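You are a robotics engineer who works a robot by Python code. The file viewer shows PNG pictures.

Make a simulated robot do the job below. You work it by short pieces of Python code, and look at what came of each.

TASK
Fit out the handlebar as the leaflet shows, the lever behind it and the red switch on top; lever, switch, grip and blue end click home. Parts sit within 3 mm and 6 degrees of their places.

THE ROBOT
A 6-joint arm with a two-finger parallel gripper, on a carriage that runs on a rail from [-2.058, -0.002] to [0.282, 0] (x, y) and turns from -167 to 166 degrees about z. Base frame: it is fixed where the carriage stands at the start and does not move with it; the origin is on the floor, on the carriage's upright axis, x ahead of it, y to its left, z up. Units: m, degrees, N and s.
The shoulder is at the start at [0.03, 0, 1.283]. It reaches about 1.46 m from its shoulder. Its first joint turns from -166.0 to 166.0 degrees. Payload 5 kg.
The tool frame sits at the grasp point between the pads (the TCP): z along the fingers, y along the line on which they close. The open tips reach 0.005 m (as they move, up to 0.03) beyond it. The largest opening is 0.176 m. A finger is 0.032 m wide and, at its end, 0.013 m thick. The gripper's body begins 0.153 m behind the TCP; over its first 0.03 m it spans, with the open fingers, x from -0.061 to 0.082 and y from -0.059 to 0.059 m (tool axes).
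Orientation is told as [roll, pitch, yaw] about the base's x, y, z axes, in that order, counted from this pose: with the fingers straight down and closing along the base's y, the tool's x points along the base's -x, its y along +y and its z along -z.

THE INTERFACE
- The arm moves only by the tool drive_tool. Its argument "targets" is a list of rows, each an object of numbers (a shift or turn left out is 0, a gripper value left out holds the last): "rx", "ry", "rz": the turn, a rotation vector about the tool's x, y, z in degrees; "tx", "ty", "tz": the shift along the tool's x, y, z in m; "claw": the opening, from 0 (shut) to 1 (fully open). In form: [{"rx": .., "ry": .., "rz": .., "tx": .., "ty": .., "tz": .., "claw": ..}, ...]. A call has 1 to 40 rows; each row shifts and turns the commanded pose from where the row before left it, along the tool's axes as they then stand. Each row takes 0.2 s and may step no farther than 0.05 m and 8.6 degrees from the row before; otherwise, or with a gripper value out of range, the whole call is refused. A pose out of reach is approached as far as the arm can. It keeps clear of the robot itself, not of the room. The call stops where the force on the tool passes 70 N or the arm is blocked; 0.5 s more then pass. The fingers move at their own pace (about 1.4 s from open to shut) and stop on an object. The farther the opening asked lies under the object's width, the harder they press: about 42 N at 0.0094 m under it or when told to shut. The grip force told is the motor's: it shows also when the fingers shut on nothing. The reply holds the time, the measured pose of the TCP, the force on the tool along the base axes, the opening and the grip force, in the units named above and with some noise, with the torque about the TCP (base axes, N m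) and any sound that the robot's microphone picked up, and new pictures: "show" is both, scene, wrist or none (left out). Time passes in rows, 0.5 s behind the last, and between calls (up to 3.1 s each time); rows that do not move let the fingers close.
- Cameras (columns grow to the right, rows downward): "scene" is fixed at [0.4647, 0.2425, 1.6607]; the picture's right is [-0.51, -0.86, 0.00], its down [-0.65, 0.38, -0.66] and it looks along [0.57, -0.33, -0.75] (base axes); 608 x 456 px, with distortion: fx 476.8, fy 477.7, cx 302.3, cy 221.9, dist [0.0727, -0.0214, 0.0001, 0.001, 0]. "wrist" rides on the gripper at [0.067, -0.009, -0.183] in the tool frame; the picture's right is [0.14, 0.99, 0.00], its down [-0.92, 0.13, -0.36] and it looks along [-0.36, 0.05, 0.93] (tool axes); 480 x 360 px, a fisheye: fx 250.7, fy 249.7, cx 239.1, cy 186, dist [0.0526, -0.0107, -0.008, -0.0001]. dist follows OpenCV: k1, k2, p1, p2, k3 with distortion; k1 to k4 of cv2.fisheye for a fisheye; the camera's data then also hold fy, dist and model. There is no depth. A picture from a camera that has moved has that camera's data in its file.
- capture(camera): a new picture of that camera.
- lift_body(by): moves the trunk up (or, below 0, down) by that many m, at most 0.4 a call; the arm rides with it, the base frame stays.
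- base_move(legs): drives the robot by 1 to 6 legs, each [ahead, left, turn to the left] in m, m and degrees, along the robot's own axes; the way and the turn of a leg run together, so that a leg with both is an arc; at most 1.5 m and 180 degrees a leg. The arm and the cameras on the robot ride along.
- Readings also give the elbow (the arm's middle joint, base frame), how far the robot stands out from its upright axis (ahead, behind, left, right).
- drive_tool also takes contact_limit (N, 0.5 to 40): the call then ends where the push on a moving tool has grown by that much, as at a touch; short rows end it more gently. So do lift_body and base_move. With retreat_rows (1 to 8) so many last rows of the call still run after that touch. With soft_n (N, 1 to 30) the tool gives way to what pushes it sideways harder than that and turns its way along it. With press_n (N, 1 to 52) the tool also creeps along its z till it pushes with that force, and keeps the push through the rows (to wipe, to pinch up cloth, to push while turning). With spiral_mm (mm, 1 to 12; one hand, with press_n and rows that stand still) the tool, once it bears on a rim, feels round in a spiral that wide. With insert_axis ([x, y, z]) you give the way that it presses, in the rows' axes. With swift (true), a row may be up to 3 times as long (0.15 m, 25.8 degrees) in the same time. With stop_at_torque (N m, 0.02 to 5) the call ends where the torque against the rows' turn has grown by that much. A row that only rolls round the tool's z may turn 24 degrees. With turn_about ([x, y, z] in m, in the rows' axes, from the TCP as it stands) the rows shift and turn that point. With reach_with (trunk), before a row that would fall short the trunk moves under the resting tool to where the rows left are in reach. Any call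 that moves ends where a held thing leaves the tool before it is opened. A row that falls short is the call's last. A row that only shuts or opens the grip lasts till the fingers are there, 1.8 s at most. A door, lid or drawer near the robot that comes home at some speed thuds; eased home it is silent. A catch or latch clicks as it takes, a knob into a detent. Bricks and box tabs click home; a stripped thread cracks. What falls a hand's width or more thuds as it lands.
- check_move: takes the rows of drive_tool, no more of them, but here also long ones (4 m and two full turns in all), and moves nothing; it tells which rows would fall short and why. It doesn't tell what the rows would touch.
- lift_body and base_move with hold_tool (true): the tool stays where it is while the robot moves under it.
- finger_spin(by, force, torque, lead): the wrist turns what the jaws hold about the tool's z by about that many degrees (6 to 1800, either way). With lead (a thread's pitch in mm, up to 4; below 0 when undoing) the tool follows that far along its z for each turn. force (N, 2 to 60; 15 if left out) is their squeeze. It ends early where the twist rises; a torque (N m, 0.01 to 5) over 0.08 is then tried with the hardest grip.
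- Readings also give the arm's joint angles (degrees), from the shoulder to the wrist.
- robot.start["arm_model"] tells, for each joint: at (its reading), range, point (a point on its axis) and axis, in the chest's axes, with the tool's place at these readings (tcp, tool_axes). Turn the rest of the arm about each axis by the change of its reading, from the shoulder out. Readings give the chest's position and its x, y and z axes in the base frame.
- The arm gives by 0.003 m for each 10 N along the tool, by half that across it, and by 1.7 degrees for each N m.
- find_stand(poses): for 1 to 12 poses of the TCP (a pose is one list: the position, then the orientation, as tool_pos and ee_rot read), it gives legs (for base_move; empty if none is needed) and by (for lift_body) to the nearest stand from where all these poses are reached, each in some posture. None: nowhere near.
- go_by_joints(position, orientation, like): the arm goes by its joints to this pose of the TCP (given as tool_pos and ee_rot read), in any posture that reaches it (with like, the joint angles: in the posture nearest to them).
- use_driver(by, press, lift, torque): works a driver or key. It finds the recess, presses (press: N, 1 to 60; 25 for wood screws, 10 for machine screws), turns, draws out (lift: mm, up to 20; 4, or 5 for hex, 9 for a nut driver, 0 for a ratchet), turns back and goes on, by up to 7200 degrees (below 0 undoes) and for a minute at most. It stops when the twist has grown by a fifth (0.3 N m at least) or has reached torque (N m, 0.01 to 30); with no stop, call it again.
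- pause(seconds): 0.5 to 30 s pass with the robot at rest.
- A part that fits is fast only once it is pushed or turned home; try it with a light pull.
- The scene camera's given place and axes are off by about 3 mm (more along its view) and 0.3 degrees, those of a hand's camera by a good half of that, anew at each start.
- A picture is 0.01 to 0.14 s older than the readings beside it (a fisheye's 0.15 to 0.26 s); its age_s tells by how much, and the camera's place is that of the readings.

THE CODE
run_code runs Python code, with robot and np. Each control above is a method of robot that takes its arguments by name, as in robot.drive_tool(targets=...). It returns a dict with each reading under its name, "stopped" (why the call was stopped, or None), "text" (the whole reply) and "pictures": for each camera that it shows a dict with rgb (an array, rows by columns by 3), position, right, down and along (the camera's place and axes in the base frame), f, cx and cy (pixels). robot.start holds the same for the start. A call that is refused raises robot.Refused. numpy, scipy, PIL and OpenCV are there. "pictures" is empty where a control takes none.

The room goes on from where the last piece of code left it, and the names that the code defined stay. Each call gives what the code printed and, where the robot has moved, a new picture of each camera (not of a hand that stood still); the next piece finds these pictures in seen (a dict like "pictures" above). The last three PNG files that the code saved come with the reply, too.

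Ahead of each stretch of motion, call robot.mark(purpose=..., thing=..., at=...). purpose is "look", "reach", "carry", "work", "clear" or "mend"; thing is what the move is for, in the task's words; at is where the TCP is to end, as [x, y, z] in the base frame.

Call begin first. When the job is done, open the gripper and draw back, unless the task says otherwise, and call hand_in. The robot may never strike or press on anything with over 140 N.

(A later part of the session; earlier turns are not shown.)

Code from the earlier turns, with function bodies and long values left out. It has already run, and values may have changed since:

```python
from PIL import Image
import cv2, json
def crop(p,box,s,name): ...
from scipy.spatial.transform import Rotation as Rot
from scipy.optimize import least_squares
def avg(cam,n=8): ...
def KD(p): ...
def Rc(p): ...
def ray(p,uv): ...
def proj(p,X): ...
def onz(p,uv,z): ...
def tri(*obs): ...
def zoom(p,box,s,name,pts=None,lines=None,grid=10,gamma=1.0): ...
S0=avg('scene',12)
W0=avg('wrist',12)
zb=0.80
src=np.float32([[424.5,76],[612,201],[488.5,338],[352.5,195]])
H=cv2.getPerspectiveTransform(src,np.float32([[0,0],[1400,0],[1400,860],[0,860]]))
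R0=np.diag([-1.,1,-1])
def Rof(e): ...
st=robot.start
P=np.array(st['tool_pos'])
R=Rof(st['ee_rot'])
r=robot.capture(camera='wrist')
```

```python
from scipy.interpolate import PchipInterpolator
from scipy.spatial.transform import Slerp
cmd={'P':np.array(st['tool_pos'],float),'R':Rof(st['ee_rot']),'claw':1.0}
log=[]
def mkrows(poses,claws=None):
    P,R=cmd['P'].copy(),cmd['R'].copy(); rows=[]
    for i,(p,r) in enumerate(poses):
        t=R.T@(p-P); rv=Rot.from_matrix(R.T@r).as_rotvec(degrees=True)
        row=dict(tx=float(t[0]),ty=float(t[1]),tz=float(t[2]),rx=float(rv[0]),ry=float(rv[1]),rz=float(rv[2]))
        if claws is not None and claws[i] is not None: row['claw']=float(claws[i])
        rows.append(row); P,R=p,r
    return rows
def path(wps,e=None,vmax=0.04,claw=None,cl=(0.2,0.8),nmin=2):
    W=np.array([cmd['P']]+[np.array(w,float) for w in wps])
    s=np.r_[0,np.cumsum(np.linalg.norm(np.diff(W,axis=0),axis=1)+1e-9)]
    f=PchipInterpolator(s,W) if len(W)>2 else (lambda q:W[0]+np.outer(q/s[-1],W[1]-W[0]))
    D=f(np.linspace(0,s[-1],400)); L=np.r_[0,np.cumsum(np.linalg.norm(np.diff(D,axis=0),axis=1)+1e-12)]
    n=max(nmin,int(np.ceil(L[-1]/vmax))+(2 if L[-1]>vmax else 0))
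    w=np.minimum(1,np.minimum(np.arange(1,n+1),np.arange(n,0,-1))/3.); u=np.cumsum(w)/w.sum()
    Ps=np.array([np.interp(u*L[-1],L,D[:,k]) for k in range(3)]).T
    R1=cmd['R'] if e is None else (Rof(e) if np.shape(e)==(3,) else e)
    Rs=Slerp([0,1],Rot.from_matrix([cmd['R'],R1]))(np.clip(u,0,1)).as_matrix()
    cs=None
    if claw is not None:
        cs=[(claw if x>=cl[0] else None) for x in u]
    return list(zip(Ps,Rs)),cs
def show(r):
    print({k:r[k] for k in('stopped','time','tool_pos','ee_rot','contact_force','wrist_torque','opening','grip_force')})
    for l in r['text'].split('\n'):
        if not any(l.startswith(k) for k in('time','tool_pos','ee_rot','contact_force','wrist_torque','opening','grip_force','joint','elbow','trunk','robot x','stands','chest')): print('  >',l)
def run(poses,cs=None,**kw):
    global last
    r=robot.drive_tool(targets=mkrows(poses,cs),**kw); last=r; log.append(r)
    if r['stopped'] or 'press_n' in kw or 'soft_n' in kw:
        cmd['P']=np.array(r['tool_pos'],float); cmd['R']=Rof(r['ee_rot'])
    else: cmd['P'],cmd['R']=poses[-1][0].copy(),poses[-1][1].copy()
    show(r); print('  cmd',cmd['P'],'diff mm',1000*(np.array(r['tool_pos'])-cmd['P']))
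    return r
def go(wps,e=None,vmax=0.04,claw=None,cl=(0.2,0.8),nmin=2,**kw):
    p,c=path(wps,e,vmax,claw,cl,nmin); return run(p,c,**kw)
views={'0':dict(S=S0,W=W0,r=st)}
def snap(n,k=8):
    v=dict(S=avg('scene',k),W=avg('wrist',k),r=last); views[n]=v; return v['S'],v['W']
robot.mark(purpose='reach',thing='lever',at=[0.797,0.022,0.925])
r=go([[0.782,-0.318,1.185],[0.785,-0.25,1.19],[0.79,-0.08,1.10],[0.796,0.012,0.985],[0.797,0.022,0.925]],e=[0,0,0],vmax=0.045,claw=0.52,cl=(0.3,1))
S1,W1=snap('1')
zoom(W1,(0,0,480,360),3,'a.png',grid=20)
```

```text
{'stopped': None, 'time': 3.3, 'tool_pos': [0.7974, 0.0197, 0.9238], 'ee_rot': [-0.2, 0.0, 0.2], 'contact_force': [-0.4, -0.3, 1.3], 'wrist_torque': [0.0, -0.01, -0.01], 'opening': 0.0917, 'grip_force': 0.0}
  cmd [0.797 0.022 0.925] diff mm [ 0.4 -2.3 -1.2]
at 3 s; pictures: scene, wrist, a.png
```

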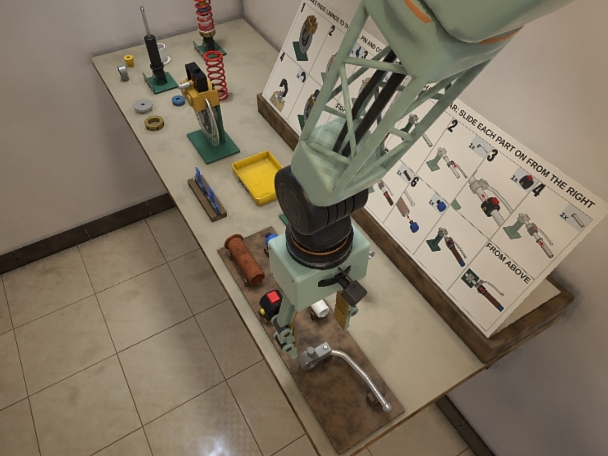

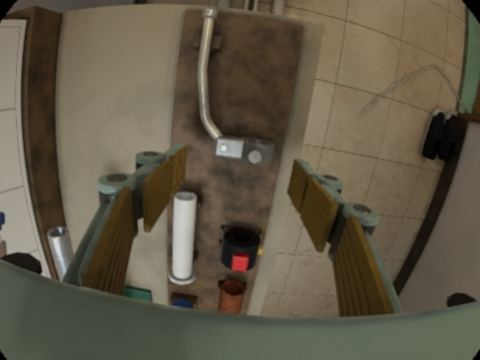

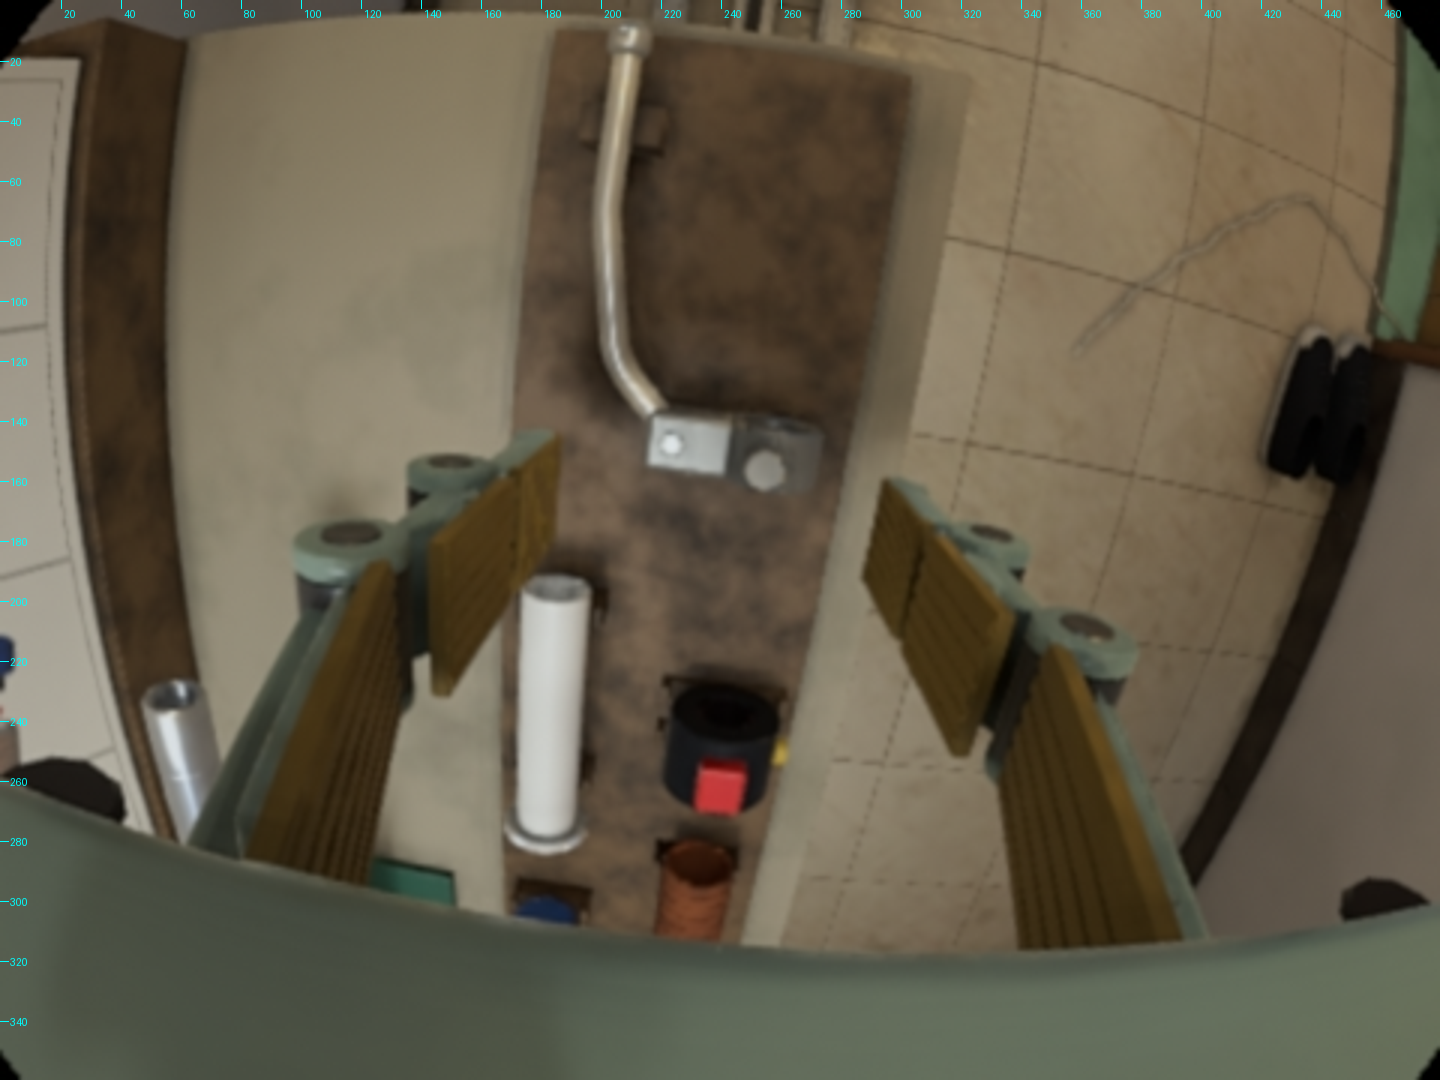

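```python
am=st['arm_model']
Pst=np.array(am['tcp'])+np.array(st['chest position']); Rst=np.array(am['tool_axes']).T
U,_,V=np.linalg.svd(Rst); Rst=U@V
Mt=Rst.T@(W0['position']-Pst); MR=Rst.T@Rc(W0); print(Pst,Mt,MR)
def tool(Wp):
    R=Rc(Wp)@MR.T; return Wp['position']-R@Mt,R
def eul(R): return Rot.from_matrix(R@R0.T).as_euler('xyz',degrees=True)
P,R=tool(W1); print(P,eul(R))
# what the command really was, counted from the start pose
Rr=Rst@Rof(st['ee_rot']).T
print('true cmd',Pst+Rr@(cmd['P']-np.array(st['tool_pos'])),eul(Rr@cmd['R']))
print(last['text'])
zoom(W1,(190,100,290,180),11,'a.png',gamma=.7)
zoom(W1,(155,180,275,315),8,'b.png',gamma=.7)
zoom(S1,(250,280,370,390),9,'c.png',gamma=.8)
```

```text
[ 0.7818 -0.3291  1.1507] [ 0.067  -0.0091 -0.1832] [[ 0.138  -0.9226 -0.3602]
 [ 0.9904  0.1286  0.05  ]
 [ 0.0002 -0.3637  0.9315]]
[0.7976 0.0186 0.925 ] [-0.3043  0.1575  0.2151]
true cmd [0.7978 0.0211 0.9254] [-0.1057 -0.0059 -0.1   ]
time: 3.3
tool_pos: [0.7974, 0.0197, 0.9238]
ee_rot: [-0.2, 0.0, 0.2]
contact_force: [-0.4, -0.3, 1.3]
wrist_torque: [0.0, -0.01, -0.01]
opening: 0.0917
grip_force: 0.0
joint angles: [-1.5, 50.2, 0.0, 104.6, -0.7, 25.2, 2.0]
elbow: [0.5575, 0.0133, 1.6612]
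joints allow a turn about the tool's z of: [170.0, -170.0]
trunk travel left (down, up): [-0.25, 0.1]
robot x, y, heading: [0.0003, 0.0052, -0.2]
stands out: [0.859, 2.289, 0.351, 0.247]
chest position: [-0.0002, 0.0001, 1.2838]
chest axes: [[1.0, 0.0, 0.0002], [0.0, 1.0, 0.0], [-0.0002, 0.0, 1.0]]
at 3 s; pictures: a.png, b.png, c.png
```

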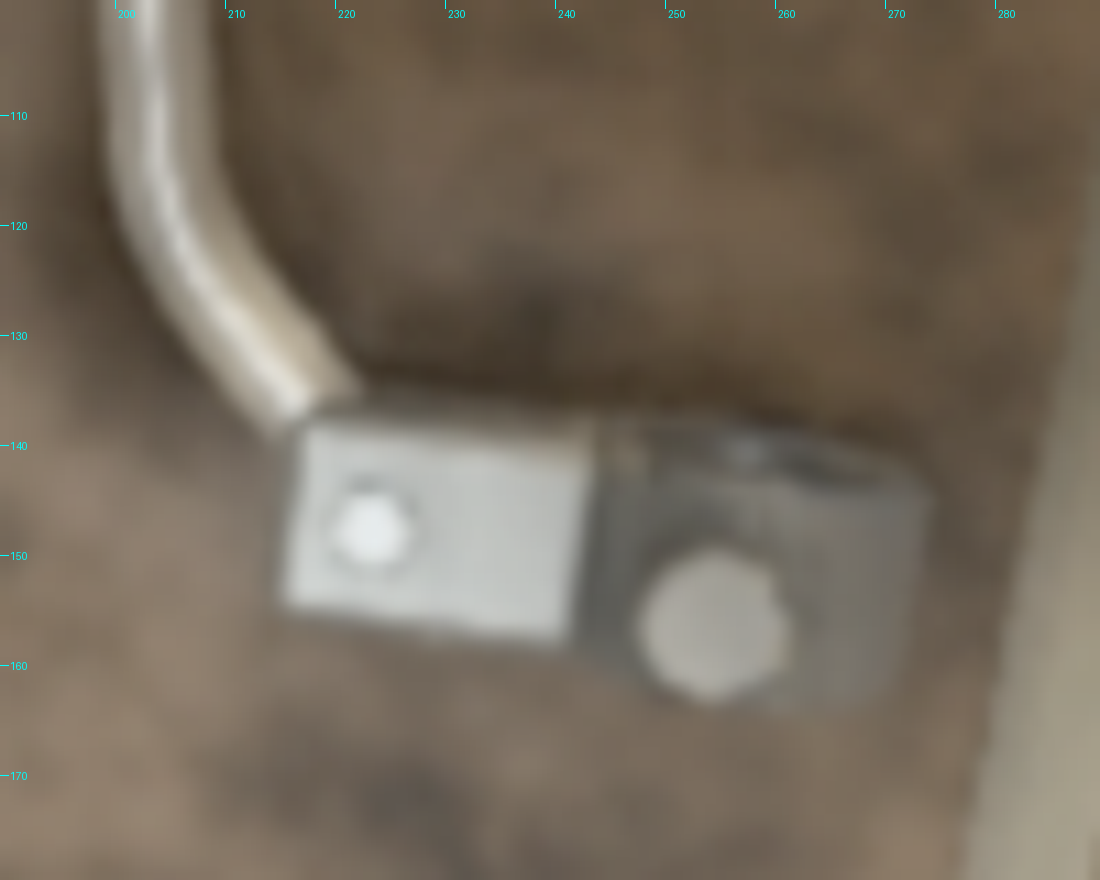

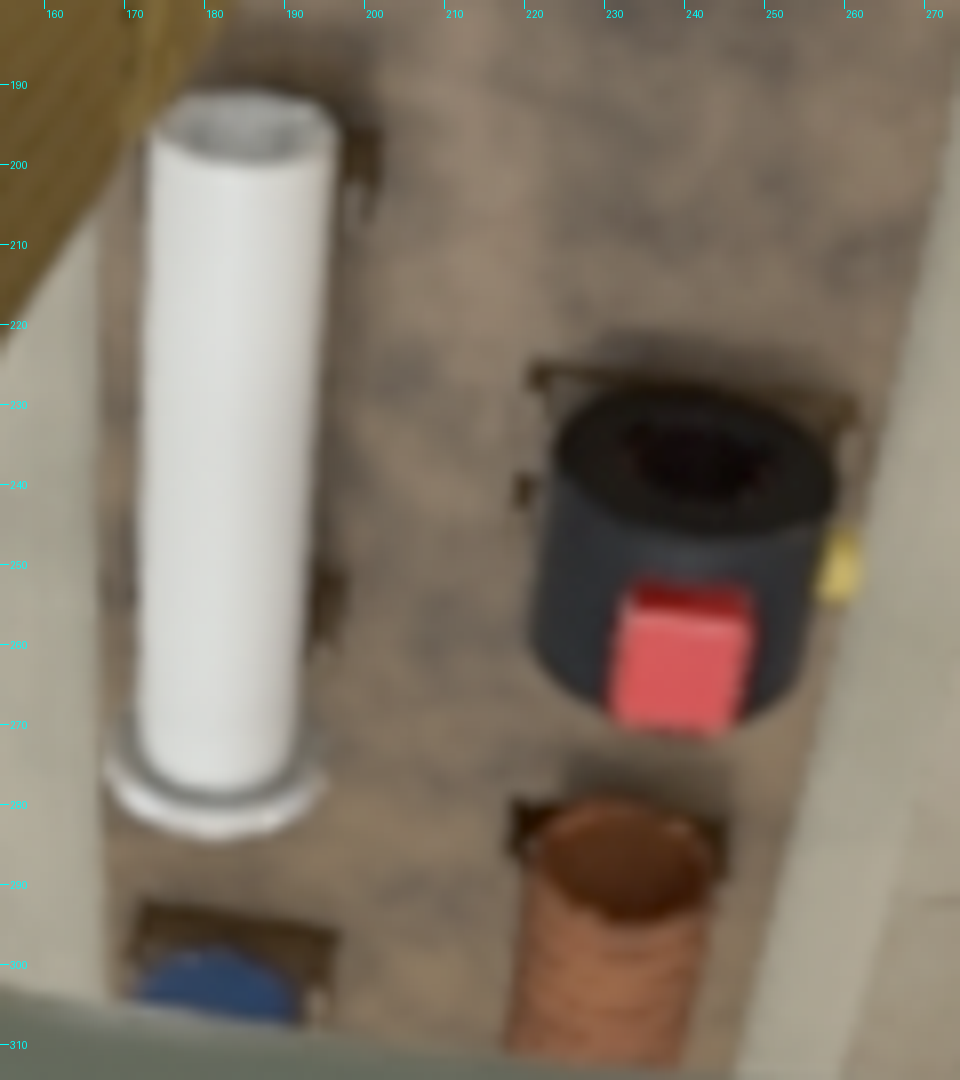

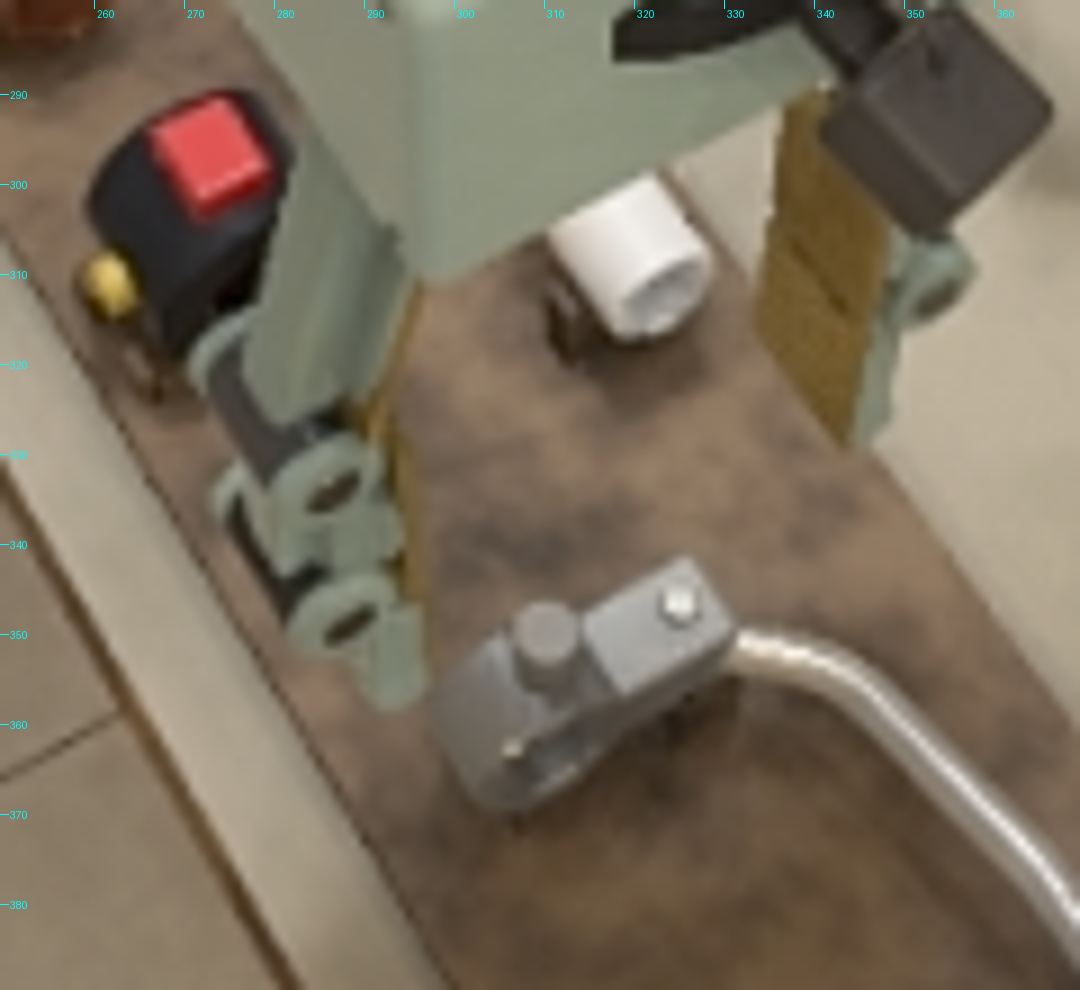

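```python
for i in range(4):
    p=robot.capture(camera='wrist')['pictures']['wrist']; P,R=tool(p); print(P,eul(R),p['age_s'])
S1b,W1b=snap('1b',12)
print(cv2.phaseCorrelate(cv2.cvtColor(W1['rgb'][20:130,170:300],cv2.COLOR_RGB2GRAY).astype(float),cv2.cvtColor(W1b['rgb'][20:130,170:300],cv2.COLOR_RGB2GRAY).astype(float)))
zoom(W1b,(170,0,330,70),8,'a.png',gamma=.7)
zoom(W1b,(30,205,170,315),8,'b.png',gamma=.7)
zoom(W1b,(160,130,320,230),8,'c.png',gamma=.7)
```

```text
[0.7976 0.0186 0.925 ] [-0.3043  0.1575  0.2151] 0.213
[0.7976 0.0186 0.925 ] [-0.3043  0.1575  0.2151] 0.213
[0.7976 0.0186 0.925 ] [-0.3043  0.1575  0.2151] 0.213
[0.7976 0.0186 0.925 ] [-0.3043  0.1575  0.2151] 0.213
((0.4826710943368653, 0.009701866573564644), 0.9987475692436032)
at 3 s; pictures: a.png, b.png, c.png
```

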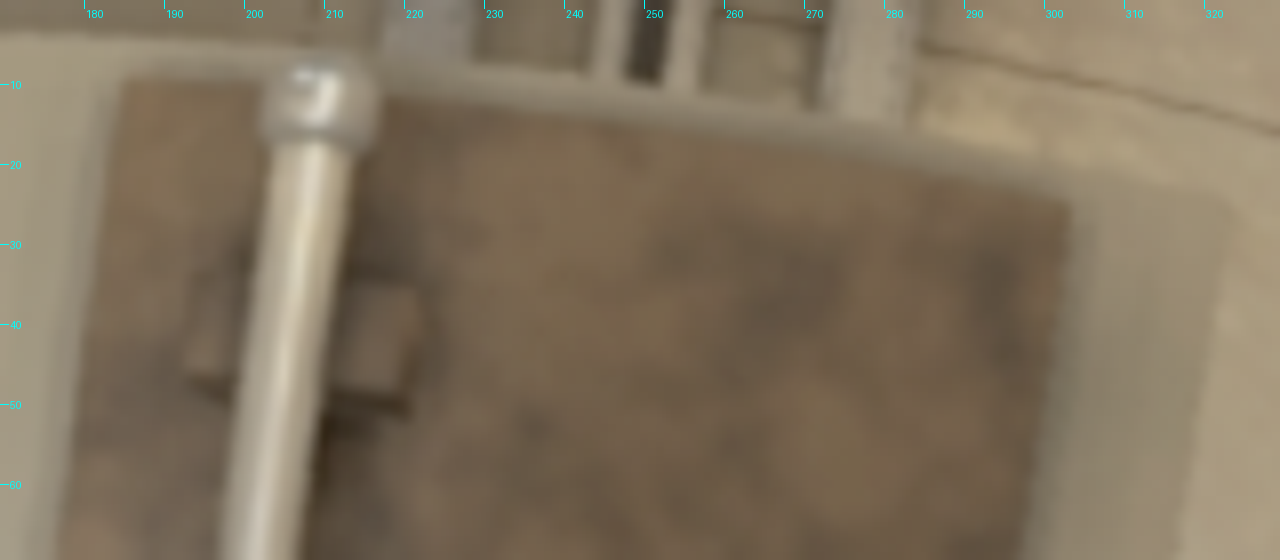

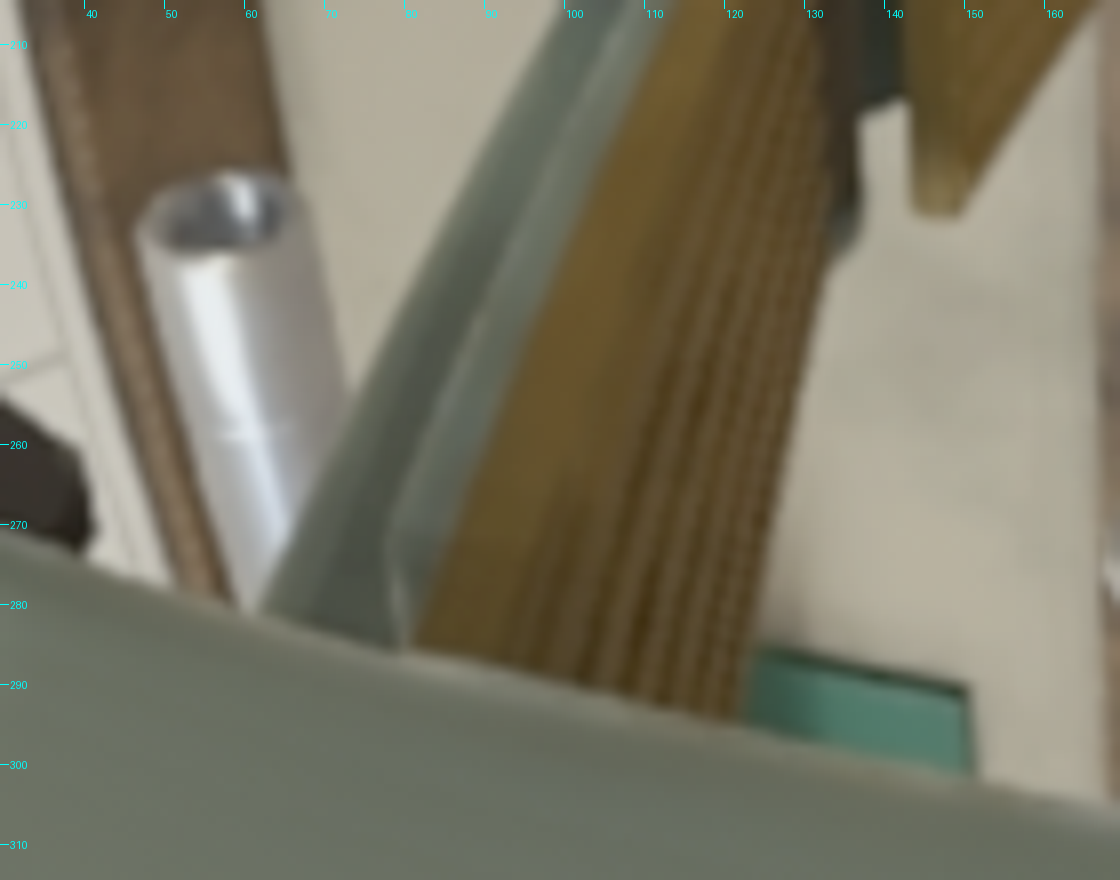

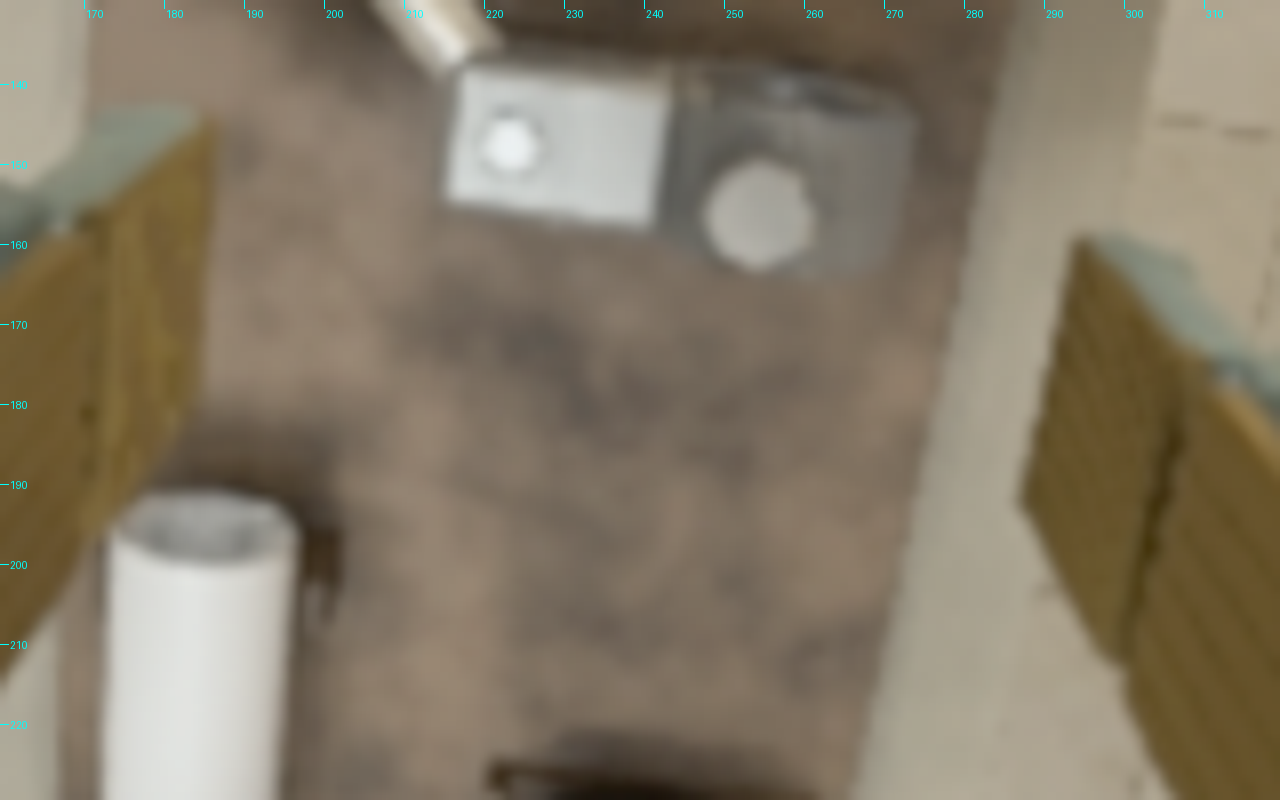

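```python
last=robot.pause(seconds=0.5); show(last)
S1c,W1c=snap('1',12)
P,R=tool(W1c); print(P,eul(R))
g=lambda p,b:cv2.cvtColor(p['rgb'][b[1]:b[3],b[0]:b[2]],cv2.COLOR_RGB2GRAY).astype(np.float32)
for b in [(190,100,290,180),(170,185,270,300)]:
    w=np.eye(2,3,dtype=np.float32); cv2.findTransformECC(g(W1b,b),g(W1c,b),w,cv2.MOTION_TRANSLATION); print(w[:,2])
```

```text
{'stopped': None, 'time': 3.8, 'tool_pos': [0.7974, 0.0194, 0.9236], 'ee_rot': [-0.1, -0.1, 0.2], 'contact_force': [0.3, 0.1, -0.4], 'wrist_torque': [-0.02, 0.02, 0.0], 'opening': 0.0917, 'grip_force': 0.0}
  > mean force: [-0.02, -0.28, -0.36]
[0.7976 0.0184 0.9249] [-0.2451  0.0622  0.2382]
[-0.1943 -0.575 ]
[-0.2195 -0.7947]
at 4 s; pictures: scene, wrist
```

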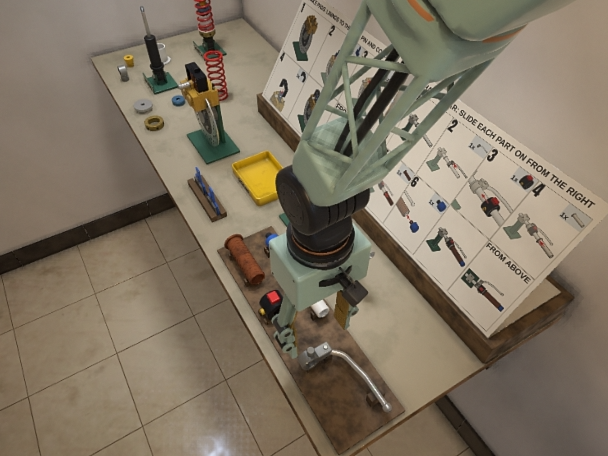

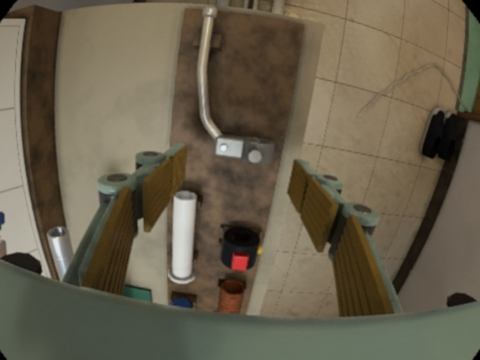

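```python
sh=np.array([-0.2,-0.65])
obs={
'ball':dict(S=(386.7,407),W0=(386,90.2),W1=(209.5,13.3)),
'pivot':dict(S=(325,346.3),W0=(386.3,157.3),W1=(223.2,147.6)),
'knob':dict(S=(310.1,349.8),W1=(254.4,156.3)),
'bc-':dict(S=(404.4,410.6),W0=(366.3,81),W1=(184.3,9.2)),
'bc+':dict(S=(338.6,454.2),W0=(415.3,96.5),W1=(303.5,24.8)),
'barend':dict(S=(370.3,255.3),W0=(334.8,196.8),W1=(56.6,231)),
'pl+':dict(S=(297.2,239.4),W0=(311.3,246),W1=(150.5,291)),
'pl-':dict(S=(329.3,224.8),W0=(278.5,243)),
'bolt+':dict(S=(296.1,175.7),W0=(311.5,300.7)),'bolt-':dict(S=(311.3,169.8),W0=(295.4,300.5)),
'k1':dict(S=(325.7,341.3),W1=(215.2,154.6)),'k2':dict(S=(331.5,350),W1=(217.3,138)),'k3':dict(S=(319,356.8),W1=(243.2,141)),'k4':dict(S=(314,348),W1=(241,158.3)),
'white':dict(S=(323,312.3),W1=(185,195.5)),'sw':dict(S=(277.3,311),W1=(241.5,237)),'grip':dict(S=(257,278.3),W1=(232.5,287.3)),
'r1':dict(S=(274.3,290.3),W1=(230.5,269.8)),'r2':dict(S=(279.5,297.5),W1=(232.7,255.3)),'r3':dict(S=(271.5,302),W1=(248.7,256.8)),'r4':dict(S=(266.3,294.5),W1=(246,271.5)),
'blue':dict(S=(276.4,246.2),W0=(336.5,250.5)),
'lbr':dict(S=(488.5,338),W0=(289,65)),
}
for o in obs.values():
    if 'W1' in o: o['W1']=tuple(np.array(o['W1'])+sh)
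raw={'S':S0,'W0':W0,'W1':W1c}
# pad tip corners: (view with the pose, camera, opening, sign x, sign y, pixel)
pads=[('W0','W0',.1762,-1,-1,(129.7,181.5)),('W0','W0',.1762,1,-1,(129.7,144.7)),('W0','S',.1762,-1,-1,(547.2,139.8)),('W0','S',.1762,1,-1,(563.2,150.3)),
('W0','W0',.1762,1,1,(348.5,174)),('W0','W0',.1762,-1,1,(338.5,208.5)),
('W1','W1',.0917,1,-1,(186.3,144.3)),('W1','W1',.0917,-1,-1,(184.7,178.5)),('W1','W1',.0917,1,1,(293.8,159)),('W1','W1',.0917,-1,1,(286.8,192.3)),
('W1','S',.0917,-1,-1,(333.5,316.5)),('W1','S',.0917,1,-1,(343.3,329.3))]
def fix(p,c):
    q=dict(p)
    if p['model']=='fisheye':
        P,R=tool(p); q['position']=P+R@(Mt+c[6:9]); M=R@Rot.from_rotvec(c[9:12]).as_matrix()@MR
    else:
        q['position']=p['position']+c[0:3]; M=Rot.from_rotvec(c[3:6]).as_matrix()@Rc(p)
    q['right'],q['down'],q['along']=M.T; return q
def BA(verbose=True):
    global cal,PT,ZT
    names=list(obs); ops=sorted({p[2] for p in pads})
    X0=np.array([tri(*[(raw[k],v) for k,v in obs[n].items()])[0] for n in names])
    def res(x):
        c=x[:12]; C={k:fix(p,c) for k,p in raw.items()}; zt=dict(zip(ops,x[12:12+len(ops)])); X=x[12+len(ops):].reshape(-1,3); r=[]
        for k in C:
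            ii=[i for i,n in enumerate(names) if k in obs[n]]
            if ii: r.append(((proj(C[k],X[ii])-np.array([obs[names[i]][k] for i in ii]))/0.4).ravel())
        for v,k,op,sx,sy,uv in pads:
            P,R=tool(raw[v]); r.append((proj(C[k],P+R@np.array([.016*sx,op/2*sy,zt[op]]))-uv)/0.9)
        r+= [c[0:3]/.003,c[3:6]/np.radians(.3),c[6:9]/.0017,c[9:12]/np.radians(.17)]
        return np.concatenate(r)
    s=least_squares(res,np.r_[np.zeros(12),np.full(len(ops),.02),X0.ravel()],loss='soft_l1',f_scale=1.5,x_scale=1e-3)
    cal=s.x[:12]; ZT=dict(zip(ops,s.x[12:12+len(ops)])); PT=dict(zip(names,s.x[12+len(ops):].reshape(-1,3)))
    sd=np.sqrt(np.diag(np.linalg.inv(s.jac.T@s.jac)))
    print('cost',s.cost,len(s.fun),'S',cal[:3]*1e3,np.degrees(cal[3:6]),'W',cal[6:9]*1e3,np.degrees(cal[9:12]),ZT)
    if verbose:
        for i,n in enumerate(names): print(n,PT[n],np.round(1e3*sd[12+len(ops)+3*i:][:3],1),{k:np.round(proj(fix(raw[k],cal),PT[n])-v,1).tolist() for k,v in obs[n].items()})
        print(np.round(s.fun[-12-2*len(pads):-12].reshape(-1,2)*.9,1).tolist())
BA()
```

```text
cost 17.813661286655396 140 S [ 0.9545 -0.6915 -0.6359] [ 0.0676  0.0621 -0.1784] W [-2.5519  0.8012 -0.2037] [ 0.0173 -0.1419 -0.0459] {0.0917: np.float64(0.022377111919145234), 0.1762: np.float64(-0.00014590057232822287)}
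ball [ 0.6522 -0.0336  0.8376] [0.6 0.6 2. ] {'S': [-0.1, 0.2], 'W0': [0.0, 0.4], 'W1': [-0.1, -0.1]}
pivot [0.7928 0.0007 0.8492] [0.7 0.5 2.2] {'S': [0.1, 0.2], 'W0': [0.1, -0.3], 'W1': [-0.0, 0.3]}
knob [0.7923 0.0329 0.8696] [0.9 0.5 3. ] {'S': [0.2, 0.1], 'W1': [0.0, 0.1]}
bc- [ 0.6397 -0.0688  0.8051] [0.7 0.7 2.1] {'S': [0.4, -0.4], 'W0': [-0.0, -0.2], 'W1': [0.4, 0.1]}
bc+ [0.639  0.0708 0.8069] [0.6 0.6 2.2] {'S': [-0.1, -0.1], 'W0': [-0.2, -0.0], 'W1': [0.1, -0.1]}
barend [ 0.8673 -0.144   0.9418] [0.7 0.6 1.7] {'S': [0.3, 0.1], 'W0': [0.0, 0.2], 'W1': [0.1, 0.0]}
pl+ [ 1.0655 -0.0983  0.8061] [1.5 0.8 2.3] {'S': [0.0, 0.2], 'W0': [0.0, 0.4], 'W1': [-0.1, -0.1]}
pl- [ 1.0667 -0.1871  0.8038] [1.7 1.  3. ] {'S': [0.1, 0.3], 'W0': [-0.0, 0.3]}
bolt+ [ 1.1098 -0.1228  0.9591] [1.5 0.9 2.3] {'S': [0.0, 0.1], 'W0': [-0.0, 0.1]}
bolt- [ 1.1095 -0.1603  0.9594] [1.6 0.9 2.3] {'S': [-0.1, -0.2], 'W0': [0.0, -0.2]}
k1 [ 0.8024 -0.0071  0.8451] [1.2 0.6 4. ] {'S': [0.1, 0.0], 'W1': [0.0, 0.0]}
k2 [ 0.7843 -0.0073  0.8423] [1.  0.6 3.7] {'S': [-0.3, -0.1], 'W1': [-0.1, -0.2]}
k3 [0.7828 0.0205 0.8471] [0.8 0.5 3.2] {'S': [-0.2, -0.1], 'W1': [-0.1, -0.1]}
k4 [0.8007 0.0208 0.8511] [1.1 0.5 3.7] {'S': [-0.5, -0.3], 'W1': [-0.1, -0.3]}
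white [ 0.8608 -0.0386  0.8347] [3.3 1.6 7.1] {'S': [0.2, 0.3], 'W1': [-0.0, 0.2]}
sw [0.9093 0.0374 0.8339] [1.9 0.6 3.5] {'S': [0.1, 0.4], 'W1': [-0.1, 0.2]}
grip [0.9977 0.0373 0.8365] [2.3 0.6 3.2] {'S': [-0.0, 0.1], 'W1': [-0.0, 0.0]}
r1 [0.9361 0.028  0.8689] [2.1 0.6 3.1] {'S': [0.0, -0.8], 'W1': [0.2, -0.3]}
r2 [0.9158 0.0277 0.8665] [1.9 0.5 3.2] {'S': [0.0, 0.3], 'W1': [-0.1, 0.2]}
r3 [0.9131 0.0465 0.8694] [1.7 0.6 2.9] {'S': [0.0, 0.3], 'W1': [-0.1, 0.2]}
r4 [0.9337 0.0468 0.8716] [1.8 0.6 2.9] {'S': [0.0, -0.7], 'W1': [0.2, -0.3]}
blue [ 1.0538 -0.0387  0.8337] [1.5 0.9 2.6] {'S': [-0.1, -0.1], 'W0': [0.0, -0.1]}
lbr [ 0.653  -0.2563  0.8668] [0.9 0.8 2.2] {'S': [-0.4, -0.2], 'W0': [-0.1, -0.6]}
[[0.3, 0.6], [0.1, -0.4], [0.2, -0.4], [0.6, 0.1], [-0.2, -0.2], [-0.7, 0.3], [1.0, -0.3], [-0.0, 0.7], [0.1, -0.4], [-0.3, 0.2], [-0.4, -0.8], [-0.1, 0.4]]
at 4 s; pictures: none, as the robot has not moved
```

```python
Sc=fix(S0,cal); Wc=fix(W1c,cal); W0c=fix(W0,cal)
def circ(c,r,R=np.eye(3),n=60):
    t=np.linspace(0,2*np.pi,n); return np.array(c)+(R@np.array([0*t,r*np.cos(t),r*np.sin(t)])).T
def boxl(lo,hi,R=np.eye(3),o=np.zeros(3)):
    L=[];
    for a in range(3):
        b,c=[k for k in range(3) if k!=a]
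        for i in(lo,hi):
            for j in(lo,hi):
                p=np.zeros((2,3));p[:,a]=[lo[a],hi[a]];p[:,b]=i[b];p[:,c]=j[c];L.append(o+p@R.T)
    return L
for z in(0.836,): 
    for uv in[(273.6,145),(270.5,161),(260,141),(243,141)]: print(uv,onz(Wc,uv,z))
yc,zc=0.0365,0.836
L=[circ([0.782,yc,zc],.019),circ([0.803,yc,zc],.019),circ([0.782,yc,zc],.012)]+boxl([0.7835,-.007,0.826],[0.8015,.0207,0.846])
zoom(Wc,(195,115,290,180),12,'a.png',lines=[proj(Wc,l) for l in L],gamma=.7)
zoom(Sc,(290,335,345,378),20,'b.png',lines=[proj(Sc,l) for l in L],gamma=.7)
zoom(Sc,(290,335,345,378),20,'c.png',gamma=.7)
```

```text
(273.6, 145) [0.7851 0.0554 0.836 ]
(270.5, 161) [0.8038 0.0553 0.836 ]
(260, 141) [0.7829 0.0396 0.836 ]
(243, 141) [0.7857 0.0211 0.836 ]
at 4 s; pictures: a.png, b.png, c.png
```

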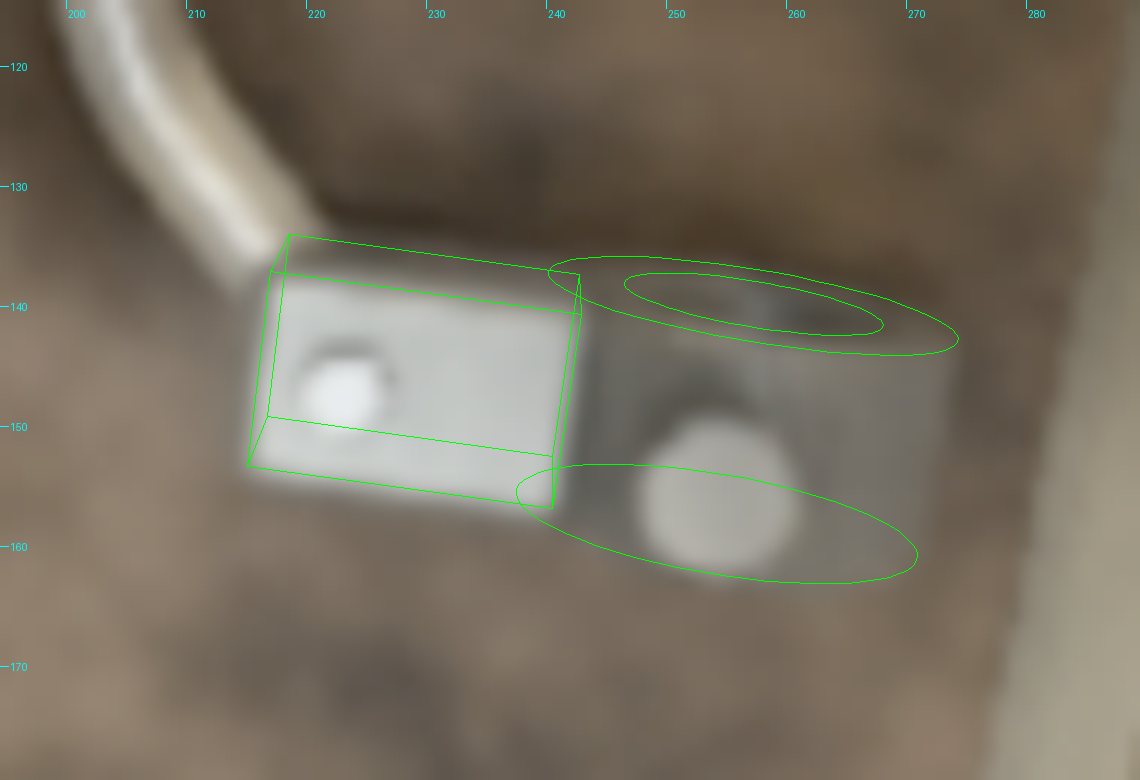

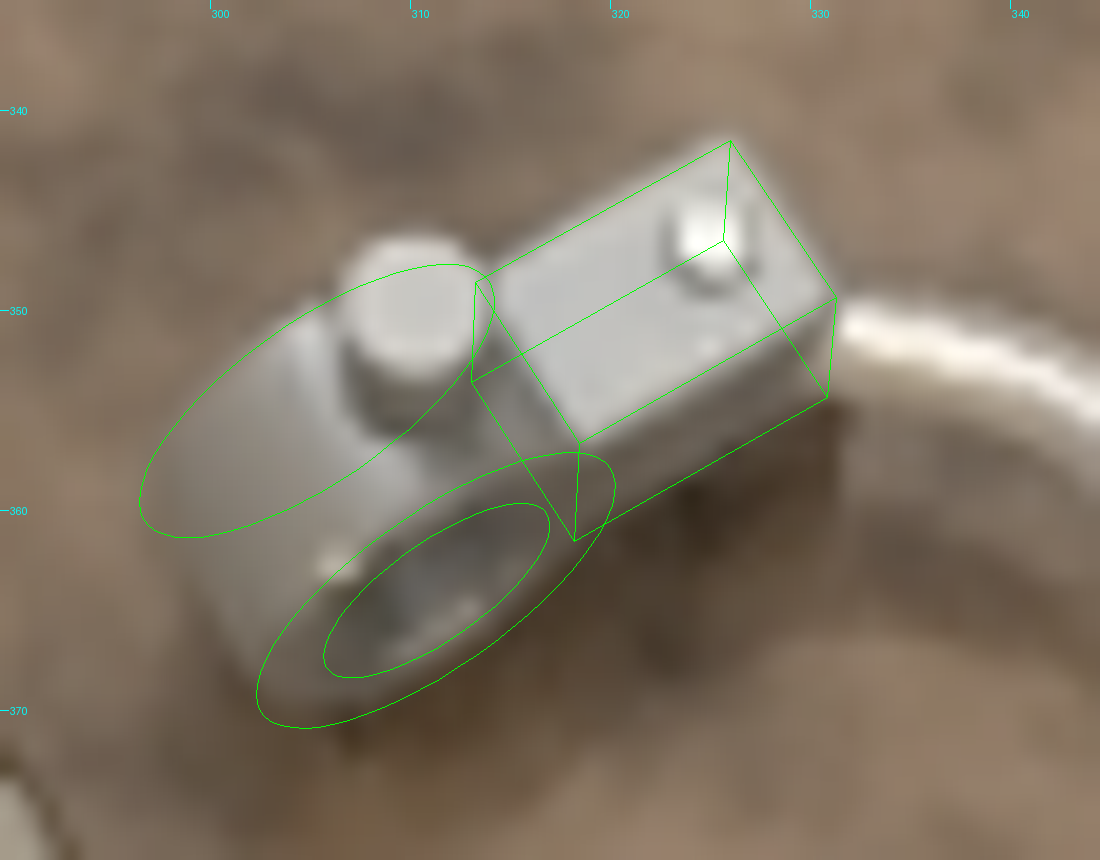

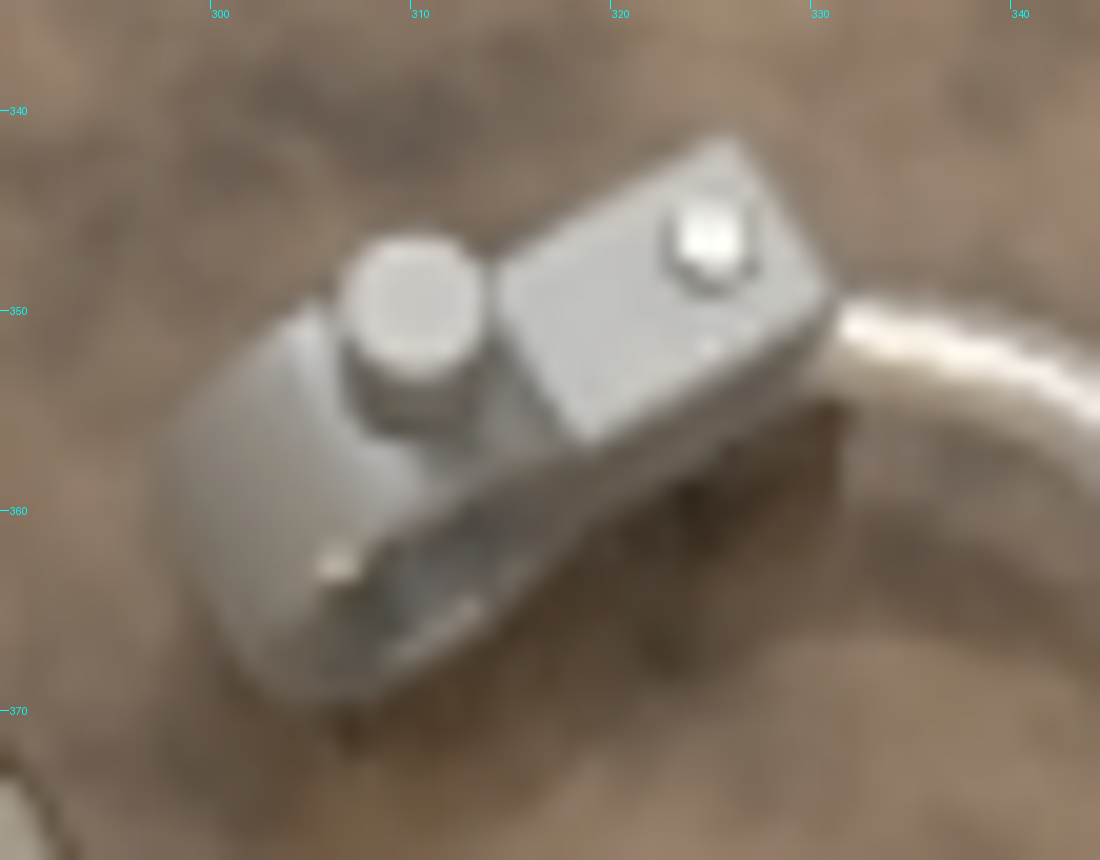

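```python
def meas():
    p=robot.capture(camera='wrist')['pictures']['wrist']; return tool(p)
def sync():
    cmd['P'],cmd['R']=meas()
def run(poses,cs=None,**kw):
    global last
    r=robot.drive_tool(targets=mkrows(poses,cs),**kw); last=r; log.append(r)
    show(r); P,R=meas()
    print('  meas',P,eul(R),'aim',poses[-1][0],'diff mm',np.round(1000*(P-poses[-1][0]),2))
    if r['stopped'] or 'press_n' in kw or 'soft_n' in kw: cmd['P'],cmd['R']=P,R
    else: cmd['P'],cmd['R']=poses[-1][0].copy(),poses[-1][1].copy()
    return r
def go(wps,e=None,vmax=0.04,claw=None,cl=(0.2,0.8),nmin=2,hold=0,**kw):
    p,c=path(wps,e,vmax,claw,cl,nmin)
    p=p+[p[-1]]*hold
    if c is not None: c=c+[c[-1]]*hold
    return run(p,c,**kw)
sync()
robot.mark(purpose='reach',thing='lever',at=[0.802,0.024,0.856])
r=go([[0.8015,0.0235,0.89],[0.802,0.024,0.856]],e=[0,0,0.3],vmax=0.025,claw=0.45,cl=(0,1),hold=2)
S2,W2=snap('2')
zoom(W2,(150,100,330,240),7,'a.png',gamma=.7)
zoom(S2,(270,300,380,400),10,'b.png',gamma=.8)
```

```text
{'stopped': None, 'time': 5.3, 'tool_pos': [0.8023, 0.0261, 0.858], 'ee_rot': [0.1, 0.0, -0.3], 'contact_force': [-0.7, 0.3, 0.4], 'wrist_torque': [0.02, -0.02, 0.0], 'opening': 0.0789, 'grip_force': 0.1}
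  > mean force: [0.15, 0.28, -0.26]
  meas [0.8035 0.0258 0.8568] [ 0.0972  0.0184 -0.322 ] aim [0.802 0.024 0.856] diff mm [1.47 1.75 0.79]
at 5 s; pictures: scene, wrist, a.png, b.png
```

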